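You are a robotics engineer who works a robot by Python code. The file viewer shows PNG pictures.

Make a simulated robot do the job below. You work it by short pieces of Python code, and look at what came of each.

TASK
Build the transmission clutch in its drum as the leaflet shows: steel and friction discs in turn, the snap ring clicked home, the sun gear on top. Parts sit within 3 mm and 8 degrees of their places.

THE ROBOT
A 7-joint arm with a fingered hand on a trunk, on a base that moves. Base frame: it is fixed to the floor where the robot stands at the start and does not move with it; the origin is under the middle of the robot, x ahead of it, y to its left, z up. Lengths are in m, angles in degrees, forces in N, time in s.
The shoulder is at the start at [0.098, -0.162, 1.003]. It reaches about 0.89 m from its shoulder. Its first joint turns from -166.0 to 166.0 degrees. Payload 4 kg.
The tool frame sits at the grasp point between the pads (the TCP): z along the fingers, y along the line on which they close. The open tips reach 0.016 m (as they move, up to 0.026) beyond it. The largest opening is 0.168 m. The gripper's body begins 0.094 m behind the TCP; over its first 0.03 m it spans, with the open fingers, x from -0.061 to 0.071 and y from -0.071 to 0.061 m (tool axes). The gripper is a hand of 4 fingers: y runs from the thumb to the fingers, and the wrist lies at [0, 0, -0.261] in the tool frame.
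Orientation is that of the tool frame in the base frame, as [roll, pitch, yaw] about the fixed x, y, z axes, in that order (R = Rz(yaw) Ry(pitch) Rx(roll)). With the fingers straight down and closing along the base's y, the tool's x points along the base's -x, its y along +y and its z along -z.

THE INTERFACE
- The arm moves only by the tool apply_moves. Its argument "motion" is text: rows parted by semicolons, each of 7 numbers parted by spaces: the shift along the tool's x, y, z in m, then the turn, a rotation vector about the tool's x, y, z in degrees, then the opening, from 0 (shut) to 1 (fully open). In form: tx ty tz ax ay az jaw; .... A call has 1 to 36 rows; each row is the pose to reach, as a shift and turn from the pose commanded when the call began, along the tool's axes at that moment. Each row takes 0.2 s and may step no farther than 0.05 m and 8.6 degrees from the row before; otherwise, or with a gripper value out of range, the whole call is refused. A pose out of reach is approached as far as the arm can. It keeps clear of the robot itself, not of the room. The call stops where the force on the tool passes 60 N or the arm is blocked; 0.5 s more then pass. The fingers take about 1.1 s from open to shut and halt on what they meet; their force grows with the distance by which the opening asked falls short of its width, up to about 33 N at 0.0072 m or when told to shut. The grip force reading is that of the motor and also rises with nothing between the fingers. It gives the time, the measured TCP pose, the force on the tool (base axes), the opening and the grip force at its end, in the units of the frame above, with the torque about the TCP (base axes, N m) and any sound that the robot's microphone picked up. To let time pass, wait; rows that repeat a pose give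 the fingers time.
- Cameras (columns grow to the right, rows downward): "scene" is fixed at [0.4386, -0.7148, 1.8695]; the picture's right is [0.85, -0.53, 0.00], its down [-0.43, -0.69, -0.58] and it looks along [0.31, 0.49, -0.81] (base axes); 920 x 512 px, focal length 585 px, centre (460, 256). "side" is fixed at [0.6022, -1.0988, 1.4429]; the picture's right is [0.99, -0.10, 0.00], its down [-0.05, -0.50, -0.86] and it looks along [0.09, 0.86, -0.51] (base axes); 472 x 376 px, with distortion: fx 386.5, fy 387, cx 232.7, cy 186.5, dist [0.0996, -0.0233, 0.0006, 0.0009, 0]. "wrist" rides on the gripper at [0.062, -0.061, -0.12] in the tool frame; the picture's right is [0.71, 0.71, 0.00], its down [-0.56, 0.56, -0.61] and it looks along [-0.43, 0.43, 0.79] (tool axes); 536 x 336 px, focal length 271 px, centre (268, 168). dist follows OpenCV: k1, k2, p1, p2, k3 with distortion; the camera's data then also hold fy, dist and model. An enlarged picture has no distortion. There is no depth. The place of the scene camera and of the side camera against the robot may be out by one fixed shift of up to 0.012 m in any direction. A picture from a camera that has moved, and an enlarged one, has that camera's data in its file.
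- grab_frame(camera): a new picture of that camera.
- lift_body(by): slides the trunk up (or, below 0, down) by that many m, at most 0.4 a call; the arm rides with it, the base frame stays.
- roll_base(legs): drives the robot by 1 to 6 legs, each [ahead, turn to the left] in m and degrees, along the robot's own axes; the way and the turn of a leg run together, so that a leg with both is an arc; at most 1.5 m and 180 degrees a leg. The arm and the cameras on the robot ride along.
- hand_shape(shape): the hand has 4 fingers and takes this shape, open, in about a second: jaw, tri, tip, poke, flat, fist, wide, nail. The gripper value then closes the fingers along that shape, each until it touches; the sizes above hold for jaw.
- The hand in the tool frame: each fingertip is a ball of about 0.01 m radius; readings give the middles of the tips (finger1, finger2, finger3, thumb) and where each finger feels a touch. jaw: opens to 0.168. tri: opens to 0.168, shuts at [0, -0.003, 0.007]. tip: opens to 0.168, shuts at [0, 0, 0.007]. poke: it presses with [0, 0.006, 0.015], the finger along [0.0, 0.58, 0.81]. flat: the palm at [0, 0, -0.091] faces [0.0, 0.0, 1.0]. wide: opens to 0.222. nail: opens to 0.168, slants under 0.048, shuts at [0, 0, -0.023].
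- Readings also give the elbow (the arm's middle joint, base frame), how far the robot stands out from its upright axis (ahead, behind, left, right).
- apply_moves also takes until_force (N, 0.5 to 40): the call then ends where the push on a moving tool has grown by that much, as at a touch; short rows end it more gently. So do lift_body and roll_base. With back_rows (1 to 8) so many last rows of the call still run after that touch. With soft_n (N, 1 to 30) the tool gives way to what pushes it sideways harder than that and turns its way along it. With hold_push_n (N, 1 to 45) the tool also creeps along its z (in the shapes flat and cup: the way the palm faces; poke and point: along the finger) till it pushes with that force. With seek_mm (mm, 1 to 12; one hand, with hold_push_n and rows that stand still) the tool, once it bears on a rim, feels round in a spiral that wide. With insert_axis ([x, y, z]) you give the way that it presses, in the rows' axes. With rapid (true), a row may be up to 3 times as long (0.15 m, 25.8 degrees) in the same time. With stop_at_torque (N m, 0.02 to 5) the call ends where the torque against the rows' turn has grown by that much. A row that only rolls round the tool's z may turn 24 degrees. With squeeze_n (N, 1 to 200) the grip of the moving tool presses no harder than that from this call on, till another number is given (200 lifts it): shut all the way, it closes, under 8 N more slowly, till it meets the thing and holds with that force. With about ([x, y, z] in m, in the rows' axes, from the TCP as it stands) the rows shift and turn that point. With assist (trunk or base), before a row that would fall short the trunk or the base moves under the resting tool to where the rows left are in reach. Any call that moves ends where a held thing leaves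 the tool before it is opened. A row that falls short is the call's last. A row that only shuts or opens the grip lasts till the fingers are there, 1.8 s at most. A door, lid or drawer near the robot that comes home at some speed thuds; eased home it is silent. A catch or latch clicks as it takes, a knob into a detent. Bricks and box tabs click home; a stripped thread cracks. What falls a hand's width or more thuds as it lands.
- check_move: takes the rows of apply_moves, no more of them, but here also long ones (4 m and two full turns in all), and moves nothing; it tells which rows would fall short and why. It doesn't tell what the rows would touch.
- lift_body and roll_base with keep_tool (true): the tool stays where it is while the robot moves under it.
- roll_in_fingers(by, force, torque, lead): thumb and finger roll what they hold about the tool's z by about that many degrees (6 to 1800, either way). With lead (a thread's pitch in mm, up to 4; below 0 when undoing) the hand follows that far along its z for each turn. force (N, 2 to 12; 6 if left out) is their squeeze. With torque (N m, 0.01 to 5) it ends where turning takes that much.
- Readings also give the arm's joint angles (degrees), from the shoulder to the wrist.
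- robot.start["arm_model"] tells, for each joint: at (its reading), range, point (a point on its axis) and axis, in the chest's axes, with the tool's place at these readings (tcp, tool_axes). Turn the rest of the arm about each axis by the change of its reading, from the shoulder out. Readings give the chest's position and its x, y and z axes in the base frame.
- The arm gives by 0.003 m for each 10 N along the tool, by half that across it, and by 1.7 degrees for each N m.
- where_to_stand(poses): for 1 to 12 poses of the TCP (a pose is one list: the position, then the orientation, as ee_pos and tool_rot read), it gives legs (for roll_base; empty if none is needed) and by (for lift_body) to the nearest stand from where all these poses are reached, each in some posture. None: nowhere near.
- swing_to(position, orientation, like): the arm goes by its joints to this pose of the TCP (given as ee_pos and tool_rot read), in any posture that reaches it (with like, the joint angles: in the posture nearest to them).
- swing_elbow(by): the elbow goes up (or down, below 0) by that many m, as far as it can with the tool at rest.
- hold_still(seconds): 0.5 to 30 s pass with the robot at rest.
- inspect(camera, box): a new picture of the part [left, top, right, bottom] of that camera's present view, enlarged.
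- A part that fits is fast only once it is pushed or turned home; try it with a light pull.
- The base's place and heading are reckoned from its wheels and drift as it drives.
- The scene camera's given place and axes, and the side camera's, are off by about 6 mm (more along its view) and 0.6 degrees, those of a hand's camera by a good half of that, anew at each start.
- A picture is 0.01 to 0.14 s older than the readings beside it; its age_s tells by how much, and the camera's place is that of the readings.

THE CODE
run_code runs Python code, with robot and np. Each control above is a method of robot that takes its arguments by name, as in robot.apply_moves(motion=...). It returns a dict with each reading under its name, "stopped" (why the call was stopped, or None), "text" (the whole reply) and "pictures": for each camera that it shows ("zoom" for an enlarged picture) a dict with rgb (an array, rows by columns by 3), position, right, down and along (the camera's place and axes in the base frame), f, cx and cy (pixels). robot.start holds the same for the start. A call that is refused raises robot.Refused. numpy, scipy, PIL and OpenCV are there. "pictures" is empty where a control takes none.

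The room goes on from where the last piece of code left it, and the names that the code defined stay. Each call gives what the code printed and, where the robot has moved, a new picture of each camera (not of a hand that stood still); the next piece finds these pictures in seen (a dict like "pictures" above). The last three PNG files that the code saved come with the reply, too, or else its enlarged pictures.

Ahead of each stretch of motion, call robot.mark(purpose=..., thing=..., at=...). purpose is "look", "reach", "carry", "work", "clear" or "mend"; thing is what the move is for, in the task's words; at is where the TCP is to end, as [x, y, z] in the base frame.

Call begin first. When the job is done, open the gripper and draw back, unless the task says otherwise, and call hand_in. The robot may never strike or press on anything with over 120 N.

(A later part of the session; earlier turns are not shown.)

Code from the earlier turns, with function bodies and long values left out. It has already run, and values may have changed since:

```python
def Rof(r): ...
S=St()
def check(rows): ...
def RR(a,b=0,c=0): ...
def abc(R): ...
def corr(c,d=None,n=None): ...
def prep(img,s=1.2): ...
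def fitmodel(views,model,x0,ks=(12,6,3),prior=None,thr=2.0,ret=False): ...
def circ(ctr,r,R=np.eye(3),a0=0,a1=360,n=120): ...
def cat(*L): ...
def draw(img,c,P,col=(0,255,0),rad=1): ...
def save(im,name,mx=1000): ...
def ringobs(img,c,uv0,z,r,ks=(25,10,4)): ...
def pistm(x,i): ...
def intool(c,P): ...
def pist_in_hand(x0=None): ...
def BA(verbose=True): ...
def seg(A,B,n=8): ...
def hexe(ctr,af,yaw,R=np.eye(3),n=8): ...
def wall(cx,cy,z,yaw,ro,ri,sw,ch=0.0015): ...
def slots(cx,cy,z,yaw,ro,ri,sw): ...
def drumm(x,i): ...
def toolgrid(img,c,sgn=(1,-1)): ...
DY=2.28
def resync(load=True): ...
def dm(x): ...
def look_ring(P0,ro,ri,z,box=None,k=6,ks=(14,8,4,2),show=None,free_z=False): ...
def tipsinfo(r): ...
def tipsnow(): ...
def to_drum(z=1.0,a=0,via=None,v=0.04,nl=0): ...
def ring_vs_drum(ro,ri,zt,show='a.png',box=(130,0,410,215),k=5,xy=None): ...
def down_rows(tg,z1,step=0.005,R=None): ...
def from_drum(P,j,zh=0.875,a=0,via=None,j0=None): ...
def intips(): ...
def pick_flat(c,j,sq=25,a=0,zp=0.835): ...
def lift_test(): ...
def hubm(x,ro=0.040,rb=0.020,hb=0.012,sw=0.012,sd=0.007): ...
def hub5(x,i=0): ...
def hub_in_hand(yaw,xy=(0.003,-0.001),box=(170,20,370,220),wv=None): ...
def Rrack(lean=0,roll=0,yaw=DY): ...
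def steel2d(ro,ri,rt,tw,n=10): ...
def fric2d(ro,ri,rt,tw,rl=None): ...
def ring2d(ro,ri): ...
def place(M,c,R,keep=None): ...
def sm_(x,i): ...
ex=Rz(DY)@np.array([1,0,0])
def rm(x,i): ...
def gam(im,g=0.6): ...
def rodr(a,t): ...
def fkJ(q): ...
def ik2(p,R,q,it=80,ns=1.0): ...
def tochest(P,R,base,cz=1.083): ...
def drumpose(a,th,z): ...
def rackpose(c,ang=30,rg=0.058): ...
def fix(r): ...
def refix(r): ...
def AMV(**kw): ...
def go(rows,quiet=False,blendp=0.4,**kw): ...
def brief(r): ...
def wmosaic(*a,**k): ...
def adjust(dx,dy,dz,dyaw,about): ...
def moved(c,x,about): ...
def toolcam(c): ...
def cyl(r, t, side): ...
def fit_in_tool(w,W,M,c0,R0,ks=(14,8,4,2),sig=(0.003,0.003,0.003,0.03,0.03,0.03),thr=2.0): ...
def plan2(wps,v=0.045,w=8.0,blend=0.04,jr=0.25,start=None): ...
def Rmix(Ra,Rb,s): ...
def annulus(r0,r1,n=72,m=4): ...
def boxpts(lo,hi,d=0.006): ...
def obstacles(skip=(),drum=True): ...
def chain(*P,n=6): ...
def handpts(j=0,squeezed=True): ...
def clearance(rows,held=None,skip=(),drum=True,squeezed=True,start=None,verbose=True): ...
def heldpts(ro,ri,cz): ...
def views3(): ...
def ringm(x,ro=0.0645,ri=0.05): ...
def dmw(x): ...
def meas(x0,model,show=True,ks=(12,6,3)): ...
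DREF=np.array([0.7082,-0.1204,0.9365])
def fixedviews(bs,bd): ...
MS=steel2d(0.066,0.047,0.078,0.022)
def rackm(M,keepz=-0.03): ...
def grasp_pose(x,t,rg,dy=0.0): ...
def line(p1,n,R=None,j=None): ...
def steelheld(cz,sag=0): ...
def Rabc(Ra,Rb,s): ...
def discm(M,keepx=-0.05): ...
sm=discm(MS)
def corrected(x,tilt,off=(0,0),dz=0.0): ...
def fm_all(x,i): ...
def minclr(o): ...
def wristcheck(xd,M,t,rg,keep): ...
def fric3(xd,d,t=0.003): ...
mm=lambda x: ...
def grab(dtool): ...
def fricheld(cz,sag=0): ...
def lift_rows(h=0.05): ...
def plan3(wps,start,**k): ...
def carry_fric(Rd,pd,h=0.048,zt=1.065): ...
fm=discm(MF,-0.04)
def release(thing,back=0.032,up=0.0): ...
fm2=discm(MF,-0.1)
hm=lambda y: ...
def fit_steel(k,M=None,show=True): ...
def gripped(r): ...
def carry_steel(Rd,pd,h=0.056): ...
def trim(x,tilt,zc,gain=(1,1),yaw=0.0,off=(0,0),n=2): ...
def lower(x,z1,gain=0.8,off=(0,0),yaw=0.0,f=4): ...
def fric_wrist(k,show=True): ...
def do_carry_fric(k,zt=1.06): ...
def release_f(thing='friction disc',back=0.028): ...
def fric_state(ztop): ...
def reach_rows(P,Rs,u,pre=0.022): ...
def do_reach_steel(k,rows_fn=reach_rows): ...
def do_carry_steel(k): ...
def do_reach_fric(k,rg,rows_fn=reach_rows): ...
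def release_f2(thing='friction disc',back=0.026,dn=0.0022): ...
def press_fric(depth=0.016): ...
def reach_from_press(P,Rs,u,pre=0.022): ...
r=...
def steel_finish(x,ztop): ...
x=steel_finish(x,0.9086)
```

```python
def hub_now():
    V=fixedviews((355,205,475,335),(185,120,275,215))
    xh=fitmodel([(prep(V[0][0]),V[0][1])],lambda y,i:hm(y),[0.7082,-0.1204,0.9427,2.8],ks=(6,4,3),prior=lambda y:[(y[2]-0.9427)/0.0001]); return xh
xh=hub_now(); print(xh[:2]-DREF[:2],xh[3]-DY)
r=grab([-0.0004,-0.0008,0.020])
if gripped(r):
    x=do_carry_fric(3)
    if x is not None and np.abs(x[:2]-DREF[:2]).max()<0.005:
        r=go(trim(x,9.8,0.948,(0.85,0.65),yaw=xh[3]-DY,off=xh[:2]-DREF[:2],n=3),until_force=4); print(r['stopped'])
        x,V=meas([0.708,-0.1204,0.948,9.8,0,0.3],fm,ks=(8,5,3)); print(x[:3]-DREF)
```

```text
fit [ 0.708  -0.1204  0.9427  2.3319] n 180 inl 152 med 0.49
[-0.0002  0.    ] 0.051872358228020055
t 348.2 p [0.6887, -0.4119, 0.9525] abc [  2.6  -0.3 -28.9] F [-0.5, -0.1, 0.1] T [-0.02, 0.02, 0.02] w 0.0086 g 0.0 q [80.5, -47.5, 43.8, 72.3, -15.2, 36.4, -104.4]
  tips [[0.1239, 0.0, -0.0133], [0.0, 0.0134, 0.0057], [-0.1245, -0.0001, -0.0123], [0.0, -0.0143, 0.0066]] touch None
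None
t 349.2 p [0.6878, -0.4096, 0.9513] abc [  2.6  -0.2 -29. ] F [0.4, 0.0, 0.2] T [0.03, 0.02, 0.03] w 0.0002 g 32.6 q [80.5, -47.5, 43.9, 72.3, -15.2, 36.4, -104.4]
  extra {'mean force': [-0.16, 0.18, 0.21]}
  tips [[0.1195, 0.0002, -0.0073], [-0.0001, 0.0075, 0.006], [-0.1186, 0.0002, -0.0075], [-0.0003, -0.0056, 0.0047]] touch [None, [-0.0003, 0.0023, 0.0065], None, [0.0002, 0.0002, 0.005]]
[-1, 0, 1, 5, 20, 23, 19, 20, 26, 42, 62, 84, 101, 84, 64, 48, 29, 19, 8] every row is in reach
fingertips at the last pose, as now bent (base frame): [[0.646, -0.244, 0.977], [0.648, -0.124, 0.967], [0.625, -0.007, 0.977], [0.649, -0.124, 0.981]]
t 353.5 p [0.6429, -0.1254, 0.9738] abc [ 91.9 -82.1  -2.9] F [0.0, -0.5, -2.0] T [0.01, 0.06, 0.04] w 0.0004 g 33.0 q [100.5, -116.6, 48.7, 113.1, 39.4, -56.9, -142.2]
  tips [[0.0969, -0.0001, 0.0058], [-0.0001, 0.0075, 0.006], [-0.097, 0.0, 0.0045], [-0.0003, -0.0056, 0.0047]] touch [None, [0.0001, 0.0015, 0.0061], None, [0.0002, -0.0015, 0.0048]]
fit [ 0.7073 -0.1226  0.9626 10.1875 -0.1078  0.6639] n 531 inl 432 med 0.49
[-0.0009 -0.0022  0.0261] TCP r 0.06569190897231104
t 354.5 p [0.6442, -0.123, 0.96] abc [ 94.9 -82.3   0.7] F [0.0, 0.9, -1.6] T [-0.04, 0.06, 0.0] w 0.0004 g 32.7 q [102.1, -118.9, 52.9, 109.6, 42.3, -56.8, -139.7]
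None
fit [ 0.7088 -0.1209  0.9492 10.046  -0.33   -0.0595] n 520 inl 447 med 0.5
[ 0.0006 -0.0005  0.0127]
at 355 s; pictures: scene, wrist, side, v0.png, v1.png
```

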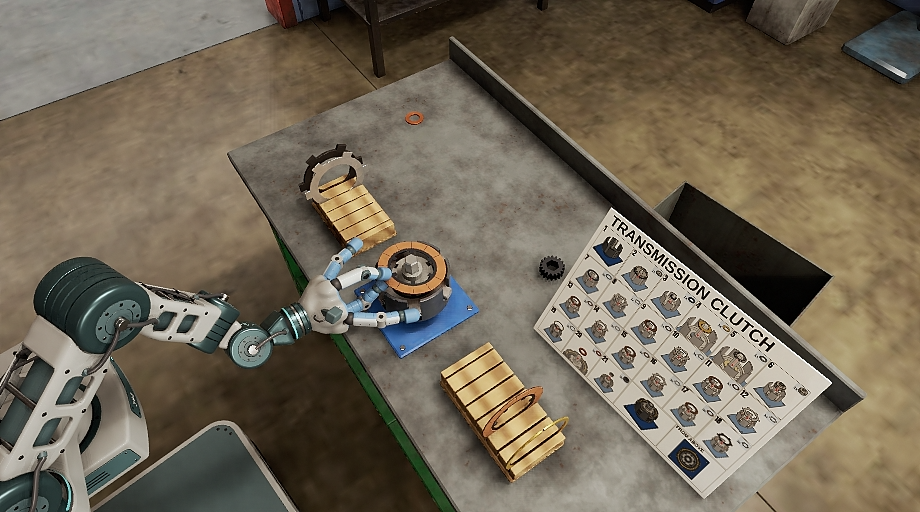

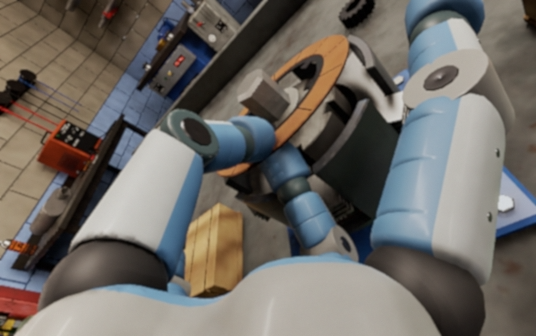

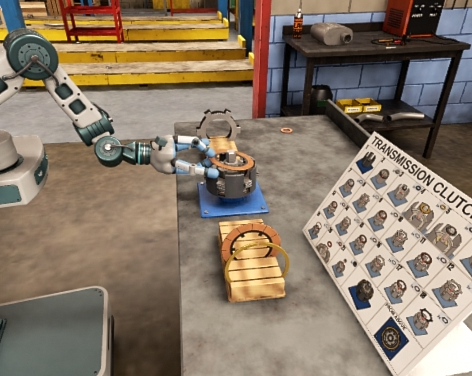

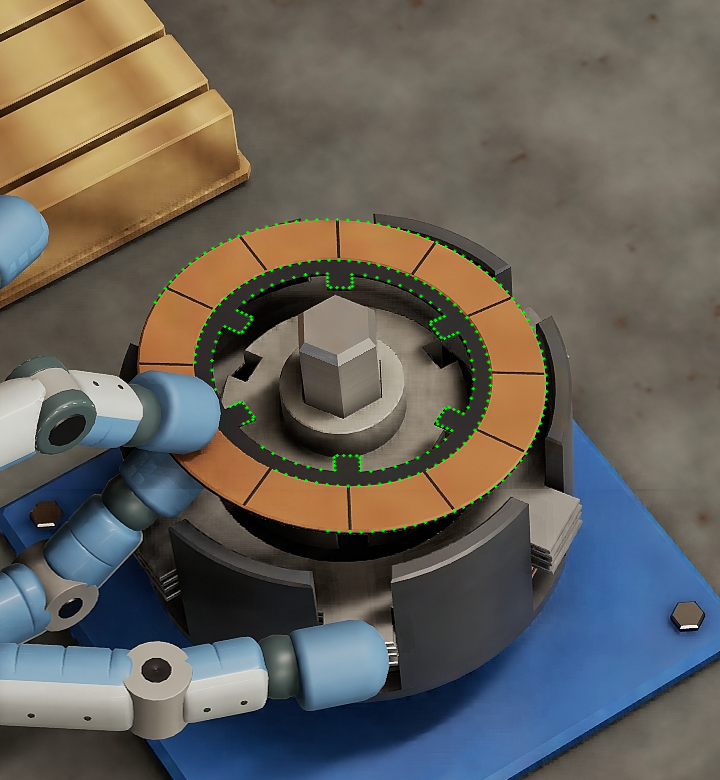

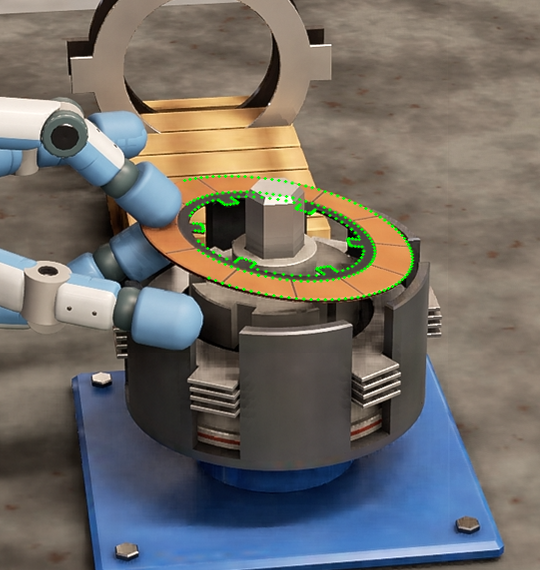

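```python
r=lower(x,0.937,off=(0.0,0.0),yaw=xh[3]-DY,f=3.5)
x,V=meas([0.708,-0.1204,r['ee_pos'][2]-0.011,10,0,0],fm,ks=(8,5,3)); print(x[:3]-DREF)
if r['ee_pos'][2]<0.945 and x[3]>9 and abs(x[4])<1.5 and np.abs(x[:2]-DREF[:2]).max()<0.0012:
    r=release_f(back=0.03); x=fric_state(0.9136)
```

```text
t 356.2 p [0.6443, -0.1215, 0.9447] abc [ 92.1 -82.6  -2.3] F [-0.3, -0.6, -0.3] T [0.05, 0.03, 0.03] w 0.0005 g 33.0 q [103.3, -120.3, 56.5, 107.3, 44.2, -57.8, -137.2]
  extra {'stopped in row 5': "the force on the tool changed by as much as was asked; the commanded pose now lies on the row's line, as far along as the tool got"}
  tips [[0.0969, -0.0001, 0.0058], [-0.0001, 0.0075, 0.006], [-0.097, 0.0, 0.0045], [-0.0003, -0.0068, 0.0049]] touch [None, [0.0005, 0.0018, 0.0058], None, [0.0002, 0.0, 0.0051]]
stopped in row 5: the force on the tool changed by as much as was asked; the commanded pose now lies on the row's line, as far along as the tool got
fit [ 0.7076 -0.1197  0.9356  8.3366  0.0535  0.0525] n 493 inl 420 med 0.5
[-0.0006  0.0007 -0.0009]
at 356 s; pictures: scene, wrist, side, v0.png, v1.png
```

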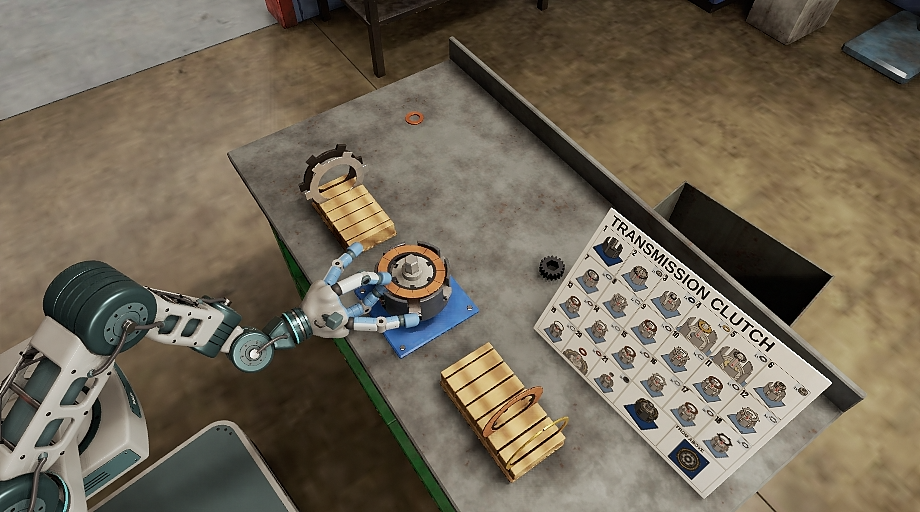

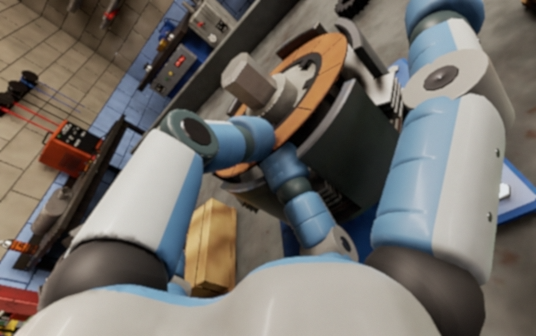

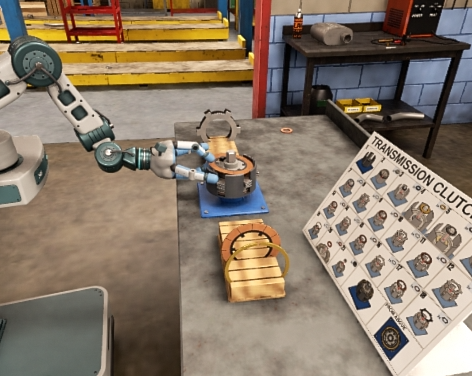

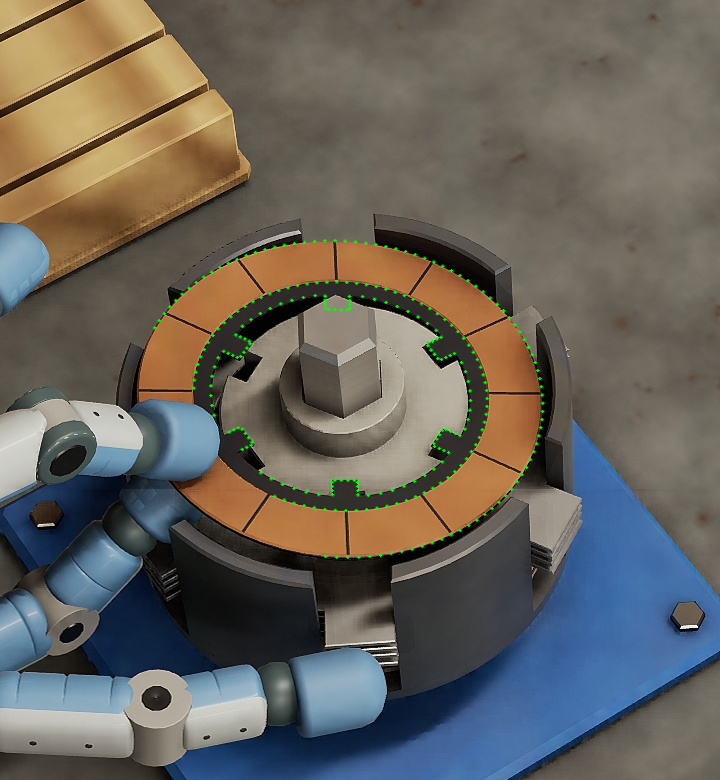

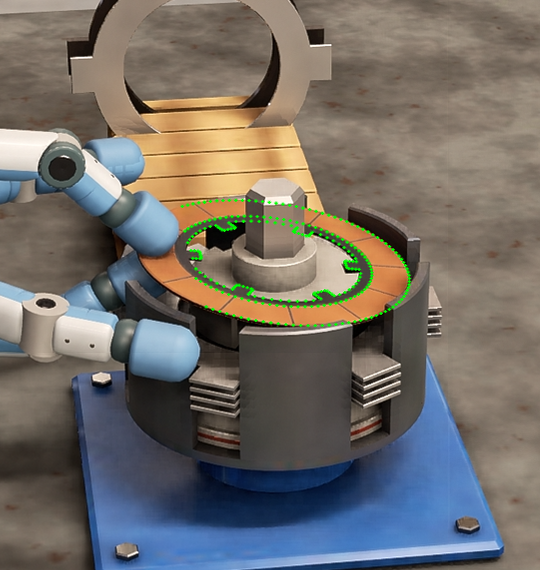

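```python
p=S.p.copy(); d=np.array([0.0011,-0.0007,0])
r=go([(p+d+[0,0,0.0003],S.R,0),(p+d-[0,0,0.003],S.R,0),(p+d*[0.8,1,1]-[0,0,0.006],S.R,0)],until_force=3.5); tipsinfo(r); print(r['stopped'])
x,V=meas([0.708,-0.1204,r['ee_pos'][2]-0.011,10,0,0],fm,ks=(12,8,5,3)); print(x[:3]-DREF)
```

```text
t 357.5 p [0.645, -0.122, 0.9443] abc [ 91.2 -82.4  -3. ] F [0.0, -0.4, -1.1] T [-0.01, 0.04, -0.02] w 0.0004 g 32.9 q [102.7, -119.7, 56.3, 107.5, 44.1, -57.8, -137.2]
  extra {'stopped in row 3': "the force on the tool changed by as much as was asked; the commanded pose now lies on the row's line, as far along as the tool got"}
  tips [[0.0969, -0.0001, 0.0058], [-0.0001, 0.0075, 0.006], [-0.097, 0.0, 0.0045], [-0.0003, -0.0068, 0.0049]] touch [None, [0.0007, 0.0022, 0.0061], None, [0.0, -0.0018, 0.0055]]
stopped in row 3: the force on the tool changed by as much as was asked; the commanded pose now lies on the row's line, as far along as the tool got
fit [ 0.7083 -0.1204  0.9332 10.549   0.1197  0.3192] n 490 inl 392 med 0.51
[ 0.0001 -0.     -0.0033]
at 358 s; pictures: scene, wrist, side, v0.png, v1.png
```

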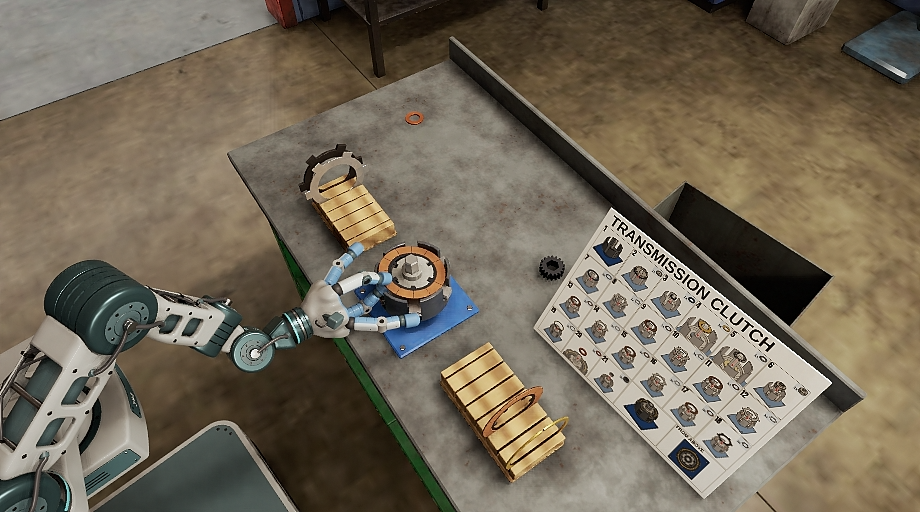

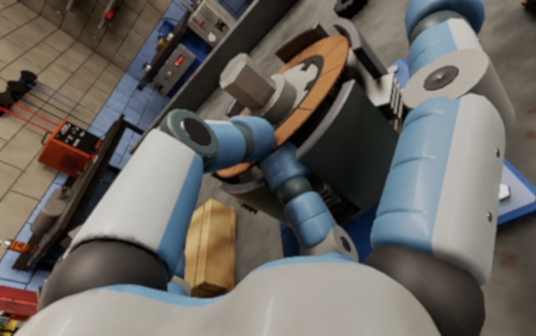

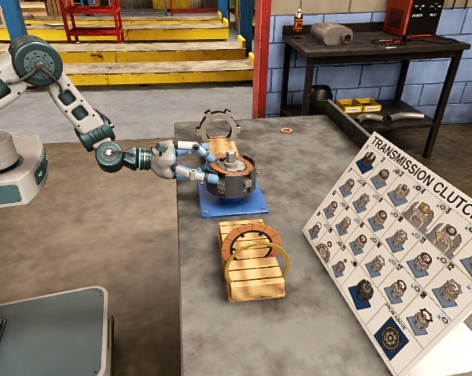

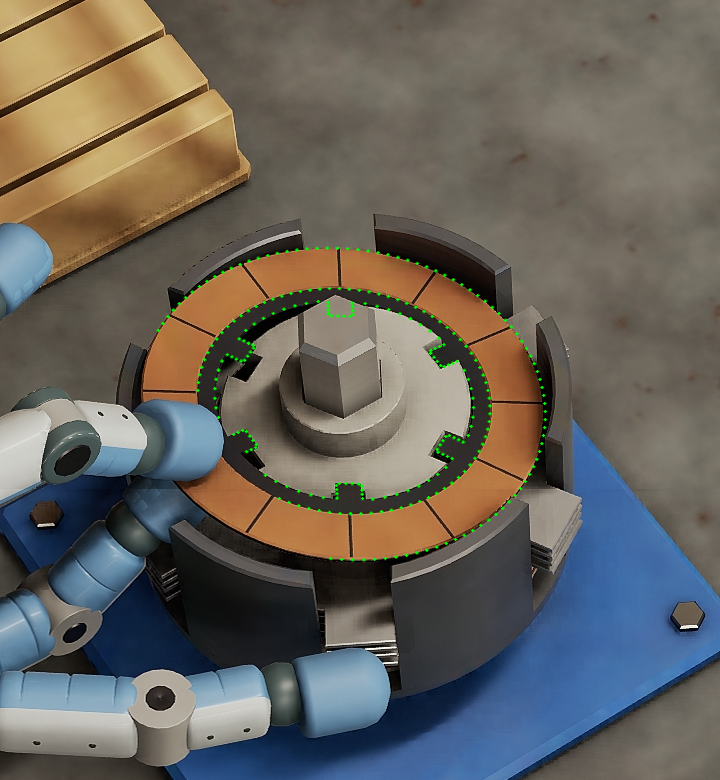

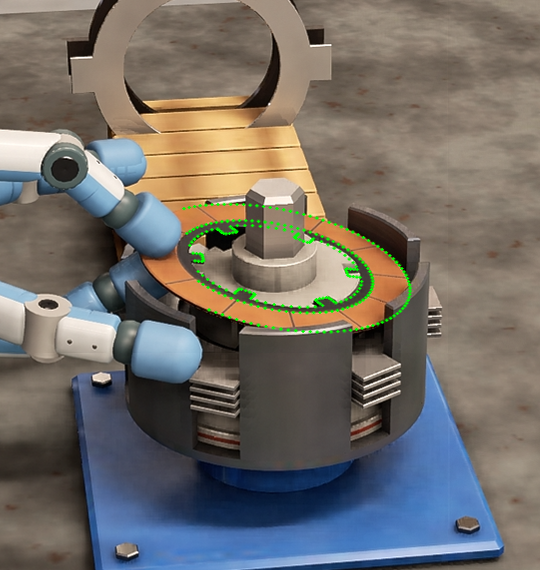

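```python
r=release_f(back=0.031); x=fric_state(0.9136)
```

```text
t 359.0 p [0.6139, -0.1252, 0.9471] abc [ 91.3 -82.4  -3. ] F [-0.2, 0.0, -0.5] T [0.0, -0.01, 0.02] w 0.0081 g 0.0 q [109.2, -127.0, 55.4, 110.8, 47.9, -58.9, -133.0]
  tips [[0.1126, -0.0001, -0.0043], [-0.0002, 0.0129, 0.0057], [-0.1165, 0.0002, -0.0057], [0.0007, -0.0131, 0.0062]] touch None
None
fit [ 0.7081 -0.1206  0.9152 -1.2914 -2.7871 -1.7898] n 308 inl 177 med 1.21
fit [ 0.7087 -0.1209  0.9248 10.4087 -0.0321  0.0148] n 516 inl 423 med 0.53
fit [ 0.7087 -0.1208  0.9247 10.419  -0.011   0.109 ] n 522 inl 415 med 0.58
state 226 [ 0.7087 -0.1209  0.9248 10.4087 -0.0321  0.0148]
at 359 s; pictures: scene, wrist, side, v0.png, v1.png
```

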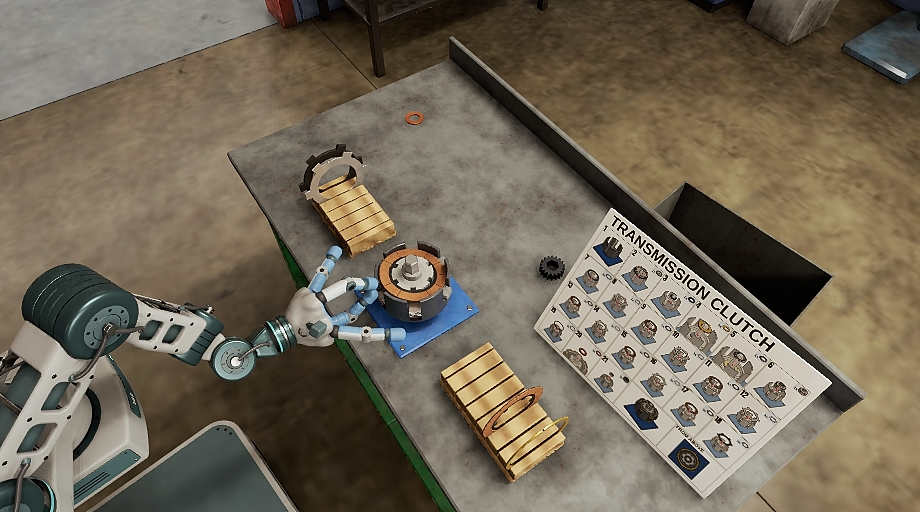

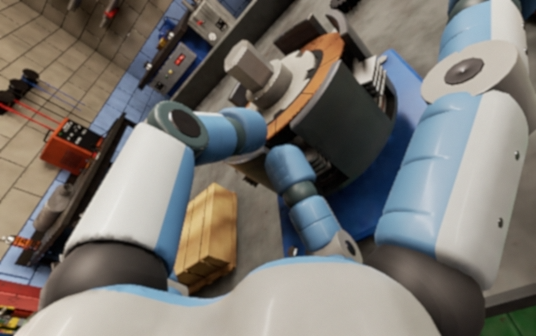

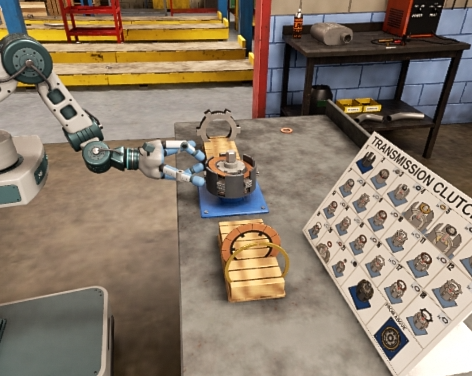

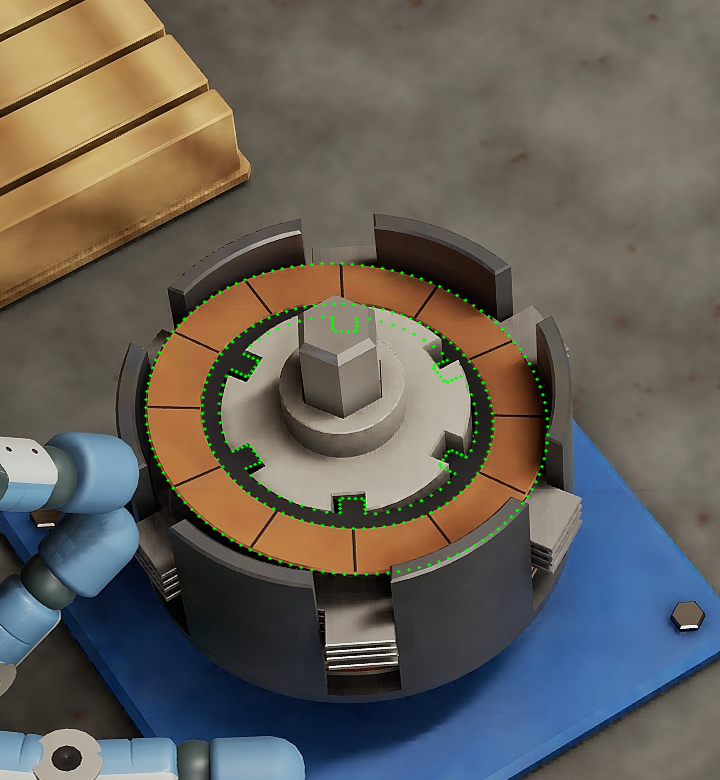

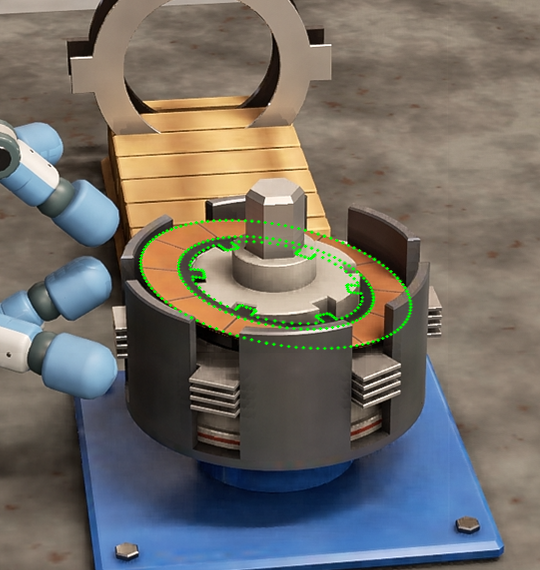

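```python
def stroke_fric(z0=0.9618,z1=0.951):
    Rp=RR(90+DY,-(90-48)); c=np.array([*DREF[:2],0.]); pp=c+[0,0,z0]-0.047*ex; pe=c+[0,0,z1]-0.0585*ex
    robot.mark(purpose='work',thing='friction disc',at=list(pe))
    rows=plan2([([S.p[0]+0.008,-0.124,0.974],Rmix(S.R,Rp,0.5),0.05),(pp+[-0.008,0,0.009],Rmix(S.R,Rp,0.92),0.05),(pp,Rp,0.05)],blend=0.03)
    ck=check(rows); print(ck)
    if ck.startswith('every'):
        r=go(rows)
        r=go(line(S.p+(pe-pp)+[0,(pp[1]-r['ee_pos'][1])*0.4,0],5),until_force=8); tipsinfo(r); print(r['stopped'])
        V=fixedviews((355,205,475,335),(185,120,275,215)); save(V[0][0],'v0.png'); save(V[1][0],'v1.png')
stroke_fric()
```

```text
every row is in reach
fingertips at the last pose, as now bent (base frame): [[0.663, -0.235, 0.966], [0.656, -0.122, 0.95], [0.653, -0.005, 0.968], [0.675, -0.121, 0.968]]
t 361.0 p [0.6617, -0.1209, 0.9616] abc [ 92.4 -42.1  -0.1] F [0.2, 0.0, 0.1] T [-0.02, -0.04, -0.04] w 0.0094 g 0.0 q [73.7, -83.1, 24.3, 110.7, 10.7, 3.9, -168.5]
t 362.5 p [0.6505, -0.1206, 0.9528] abc [ 92.3 -42.2  -0.1] F [-0.6, 0.0, 0.1] T [0.02, -0.03, -0.04] w 0.0073 g 0.1 q [74.8, -84.7, 24.4, 113.6, 11.1, 1.0, -167.6]
  tips [[0.1238, -0.0001, -0.0136], [-0.0001, 0.0139, 0.0072], [-0.124, -0.0002, -0.0118], [0.0002, -0.014, 0.007]] touch None
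None
at 363 s; pictures: scene, wrist, side, v0.png, v1.png
```

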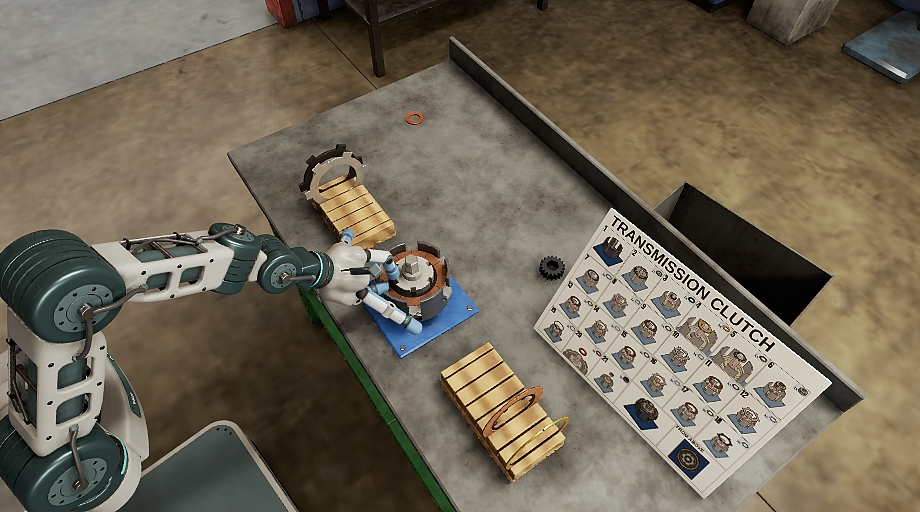

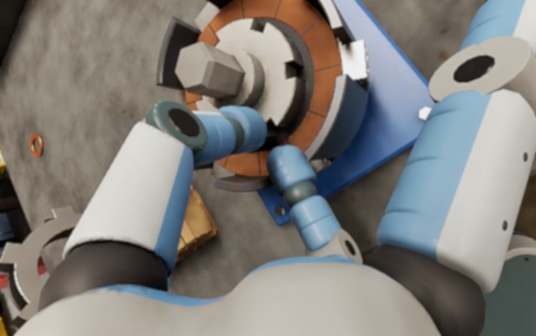

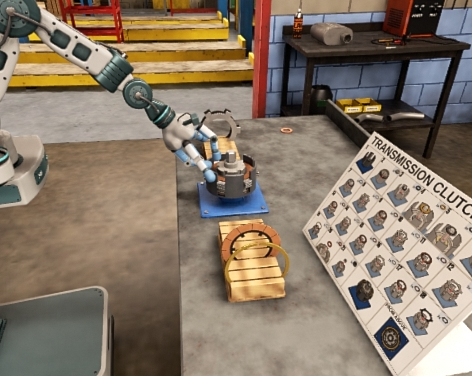

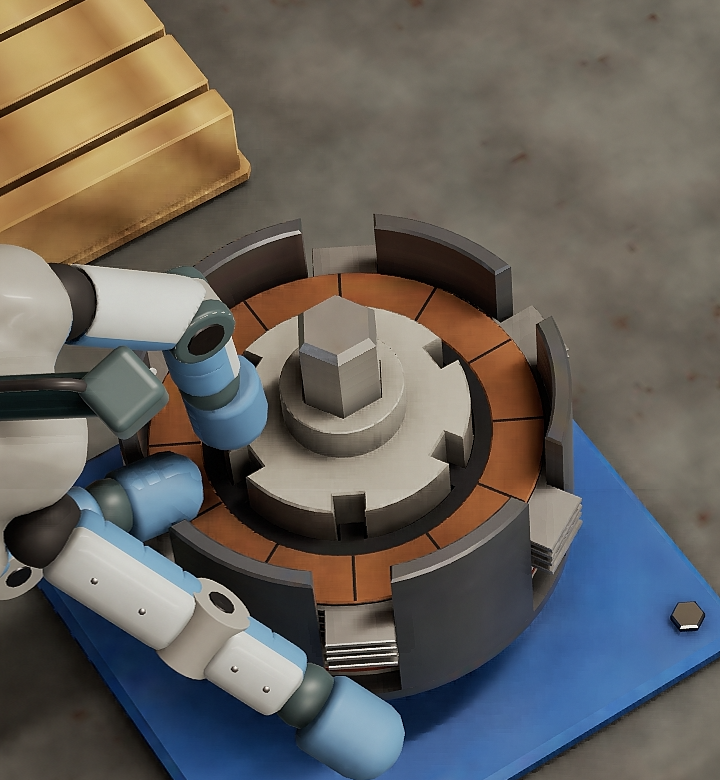

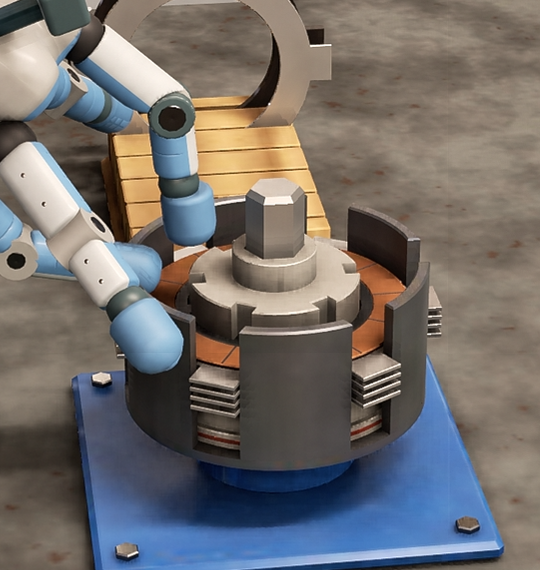

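```python
x4=fit_steel(4,show=True)
MP=steel2d(0.066,0.047,0.078,0.022)
P,Rs,u=grasp_pose(x4,0.002,0.0755,-0.0012); print(P,abc(Rs))
rows=reach_from_press(P,Rs,u); o=clearance(rows,squeezed=False,verbose=False); ck=check(rows); print(minclr(o),ck)
if ck.startswith('every') and min(minclr(o)[1:])>3:
    robot.mark(purpose='reach',thing='steel disc',at=list(P))
    r=go(rows); tipsinfo(r)
    d=wristcheck(x4,MS,0.002,0.0755,lambda P:(P[:,1]>-0.03)&(P[:,0]<-0.02)); print(Rof(r).T@(P-S.p))
    x,V=meas([0.7082,-0.1204,0.9136,0,0,0.5],fm2,ks=(6,4,3)); print(x[:3]-DREF)
```

```text
fit [ 0.6951  0.1977  0.9037 -2.2503 -0.3002  0.1529] n 268 inl 243 med 0.46
[0.6576 0.1985 0.9692] [  2.4329  -2.2503 -29.6998]
[-1, 17, 30, 36, 48, 51, 62, 82, 98, 76, 54, 33, 21, 6] every row is in reach
fingertips at the last pose, as now bent (base frame): [[0.533, 0.191, 0.939], [0.65, 0.212, 0.982], [0.748, 0.205, 1.06], [0.651, 0.184, 0.983]]
t 365.9 p [0.6475, 0.1973, 0.9877] abc [  2.3  -2.3 -29.6] F [-0.2, 0.8, 0.3] T [0.0, -0.01, -0.06] w 0.0095 g 0.0 q [34.6, -80.2, 41.2, 70.4, 35.9, 45.1, -69.0]
  tips [[0.1238, -0.0001, -0.0136], [-0.0004, 0.014, 0.0062], [-0.124, -0.0002, -0.0118], [0.0002, -0.014, 0.007]] touch None
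fit [ 0.6979  0.194   0.9008 -2.9901 -0.1087 -3.5179] n 58 inl 45 med 0.69
in tool [array([0.0003, 0.0027, 0.021 ]), array([-0.0006,  0.0023,  0.0251])]
[0.0001 0.0007 0.0216]
fit [ 0.7078 -0.1204  0.9134  0.3937 -0.1626  0.5103] n 426 inl 308 med 0.91
[-0.0004  0.     -0.0231]
at 366 s; pictures: scene, wrist, side, v2.png, v0.png, v1.png
```

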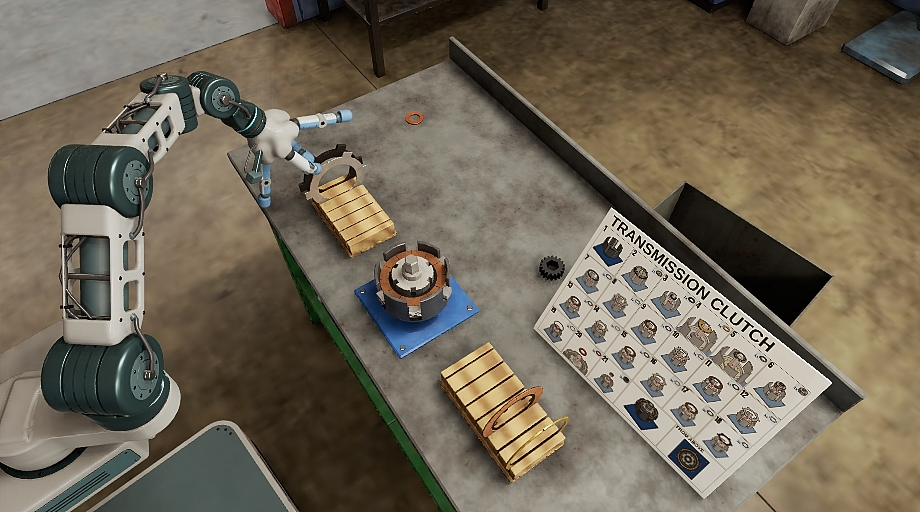

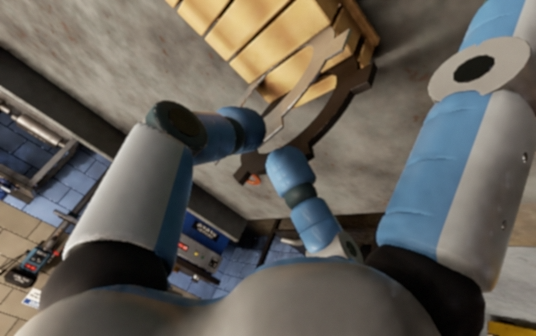

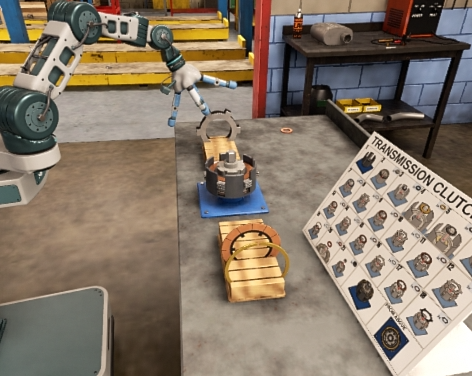

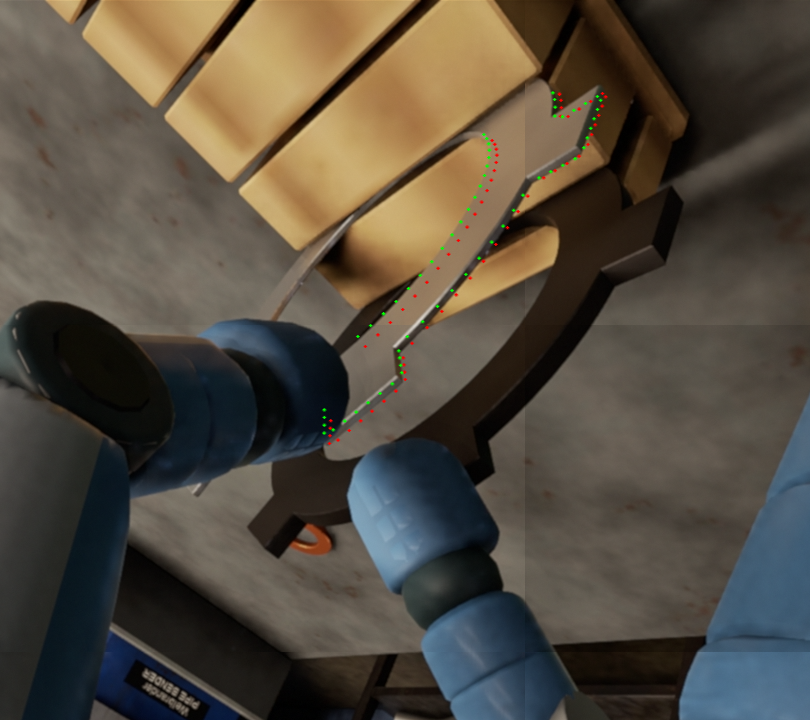

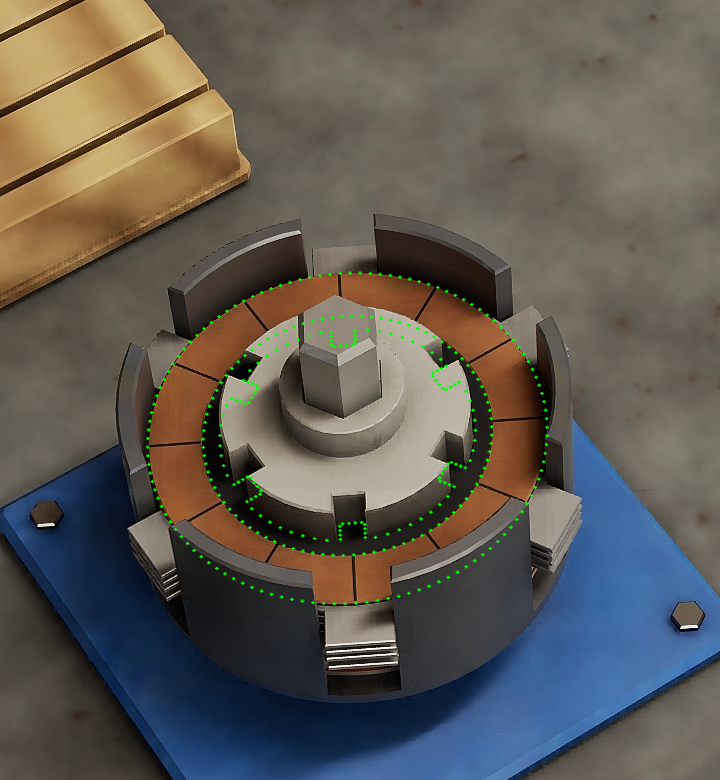

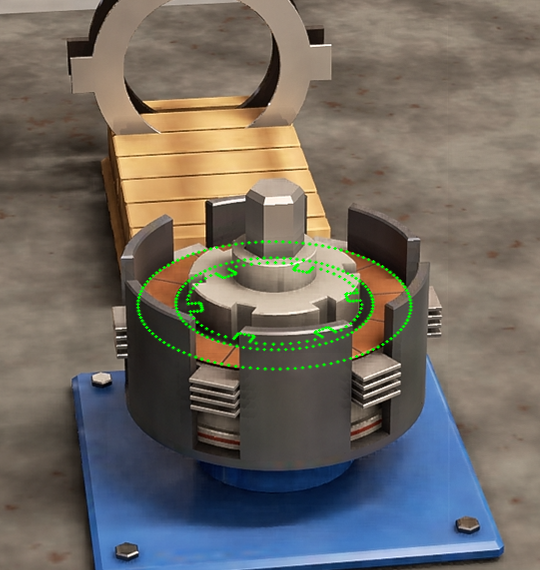

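```python
r=grab([-0.0003,-0.0005,0.022])
if gripped(r):
    x=do_carry_steel(4)
```

```text
t 367.4 p [0.6581, 0.1986, 0.9704] abc [  2.3  -2.3 -29.6] F [-0.3, -0.9, 1.6] T [0.06, 0.02, 0.01] w 0.0085 g 0.1 q [34.3, -78.5, 43.8, 69.6, 33.9, 43.2, -68.0]
  tips [[0.1238, -0.0001, -0.0136], [0.0, 0.0122, 0.0063], [-0.124, -0.0002, -0.0118], [0.0002, -0.014, 0.007]] touch [None, [0.0001, 0.03, -0.0018], None, None]
None
t 368.4 p [0.6586, 0.1971, 0.9686] abc [  2.3  -2.3 -29.6] F [-0.2, -0.4, -0.8] T [0.03, 0.04, 0.04] w 0.0003 g 32.7 q [34.2, -78.3, 43.9, 69.6, 33.9, 43.1, -68.1]
  extra {'mean force': [-0.33, -0.44, 0.73]}
  tips [[0.119, -0.0002, -0.0077], [0.0002, 0.007, 0.0055], [-0.1194, 0.0007, -0.0072], [-0.0007, -0.0065, 0.0054]] touch [None, [-0.0006, 0.0004, 0.0054], None, [-0.0003, -0.0015, 0.0046]]
[0, 0, 0, 1, 10, 13, 16, 18, 21, 28, 43, 62, 80, 75, 65, 64, 52, 47, 40, 32, 23, 11] every row is in reach
fingertips at the last pose, as now bent (base frame): [[0.635, -0.241, 0.977], [0.64, -0.122, 0.97], [0.617, -0.004, 0.977], [0.639, -0.122, 0.984]]
t 373.5 p [0.6349, -0.123, 0.9777] abc [103.6 -88.1   9. ] F [0.4, 0.1, -2.2] T [0.02, 0.11, -0.01] w 0.0006 g 33.0 q [94.0, -117.3, 56.7, 115.7, 72.3, -60.6, -109.5]
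  tips [[0.0981, 0.0004, 0.0052], [-0.0005, 0.0057, 0.0053], [-0.0982, -0.0003, 0.0049], [-0.0007, -0.0065, 0.0054]] touch [None, [0.0001, 0.0007, 0.0052], None, [-0.0007, -0.0012, 0.0036]]
fit [ 0.7084 -0.1195  0.963  12.2944  0.2168  0.8397] n 368 inl 346 med 0.49
[0.0002 0.0009 0.0265]
at 374 s; pictures: scene, wrist, side, v0.png, v1.png
```

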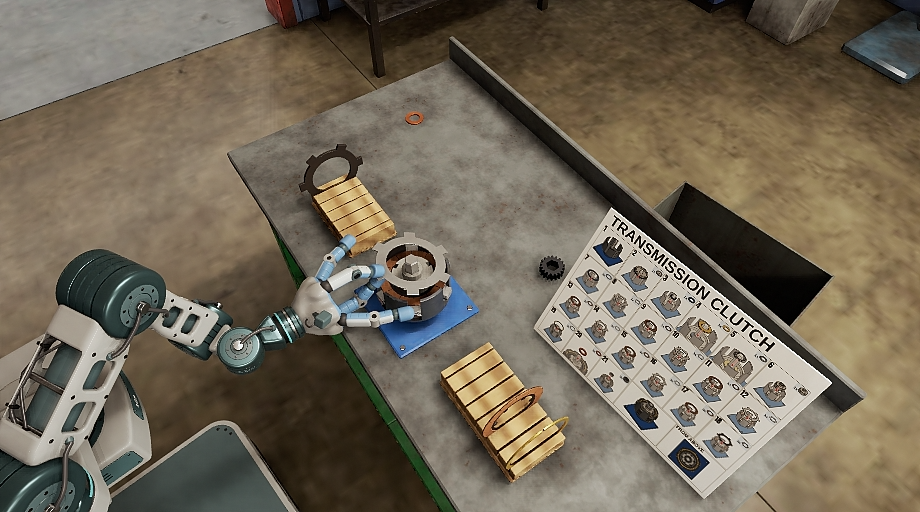

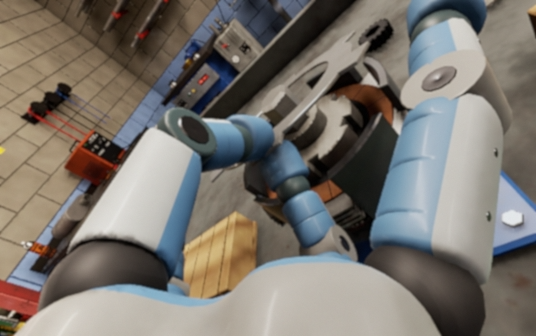

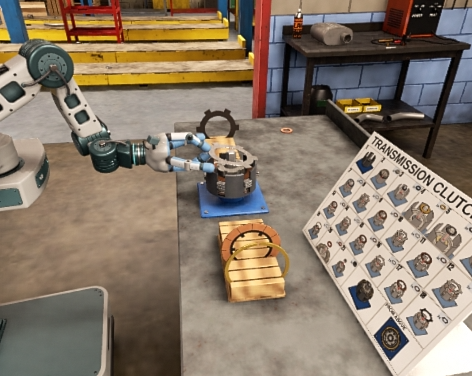

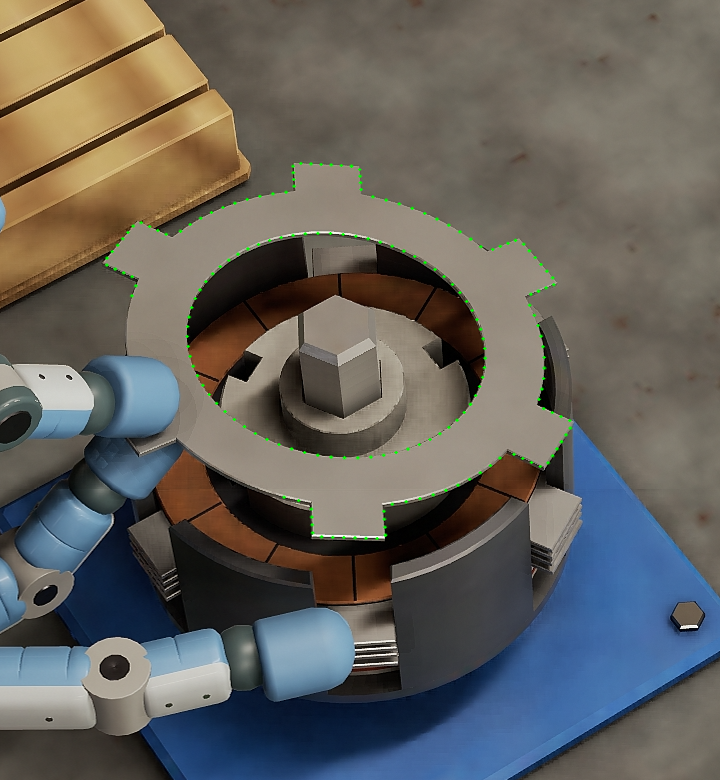

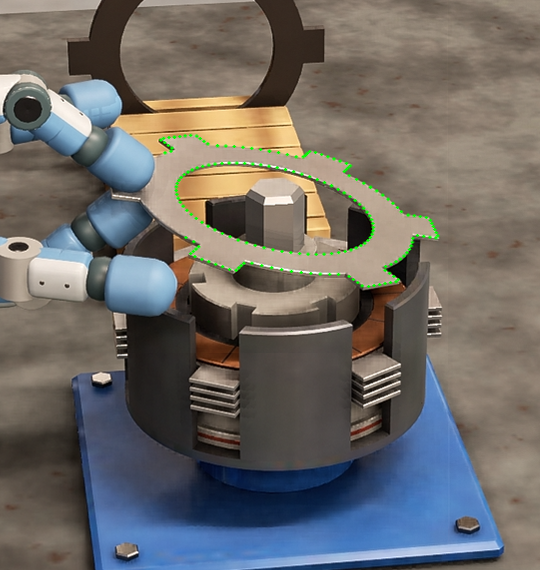

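```python
r=go(trim(x,11.2,0.954,(0.7,0.7)))
x,V=meas([0.708,-0.1204,0.954,11.3,0,0],sm,ks=(8,5,3)); print(x[:3]-DREF)
x=steel_finish(x,0.9125)
```

```text
t 375.1 p [0.6345, -0.1226, 0.966] abc [133.7 -89.2  39.8] F [0.4, 0.8, -1.2] T [-0.02, 0.11, 0.0] w 0.0006 g 33.6 q [99.5, -122.1, 63.0, 107.8, 72.1, -60.5, -110.5]
fit [ 0.7088 -0.1195  0.9542 10.9458  0.1491  0.1539] n 357 inl 335 med 0.46
[0.0006 0.0009 0.0177]
t 376.8 p [0.6324, -0.1214, 0.9419] abc [138.9 -89.3  45. ] F [1.6, 0.7, -1.5] T [0.01, 0.02, -0.01] w 0.0006 g 33.3 q [101.4, -123.7, 69.0, 102.9, 73.9, -61.1, -108.4]
  tips [[0.0981, 0.0004, 0.0052], [-0.0005, 0.0057, 0.0053], [-0.0982, -0.0003, 0.0049], [-0.0007, -0.0065, 0.0054]] touch [None, [0.0006, 0.001, 0.0059], None, [-0.0001, -0.002, 0.0044]]
None
fit [ 0.7076 -0.12    0.9315  9.3002 -0.1148 -0.2561] n 330 inl 290 med 0.47
[-0.0006  0.0004 -0.005 ]
t 378.9 p [0.6044, -0.1239, 0.9462] abc [138.9 -89.3  45. ] F [0.4, 0.1, -0.1] T [0.02, -0.04, -0.02] w 0.0084 g 0.0 q [109.9, -131.9, 68.3, 104.5, 75.4, -61.7, -106.7]
  tips [[0.1243, 0.0005, -0.0118], [-0.0002, 0.0131, 0.0069], [-0.1239, -0.0002, -0.012], [0.0006, -0.013, 0.0073]] touch None
None
fit [ 0.7075 -0.1204  0.9157  0.1478  0.143   0.3656] n 311 inl 283 med 0.49
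seated? [-0.0007  0.     -0.0208]
at 379 s; pictures: scene, wrist, side, v0.png, v1.png
```

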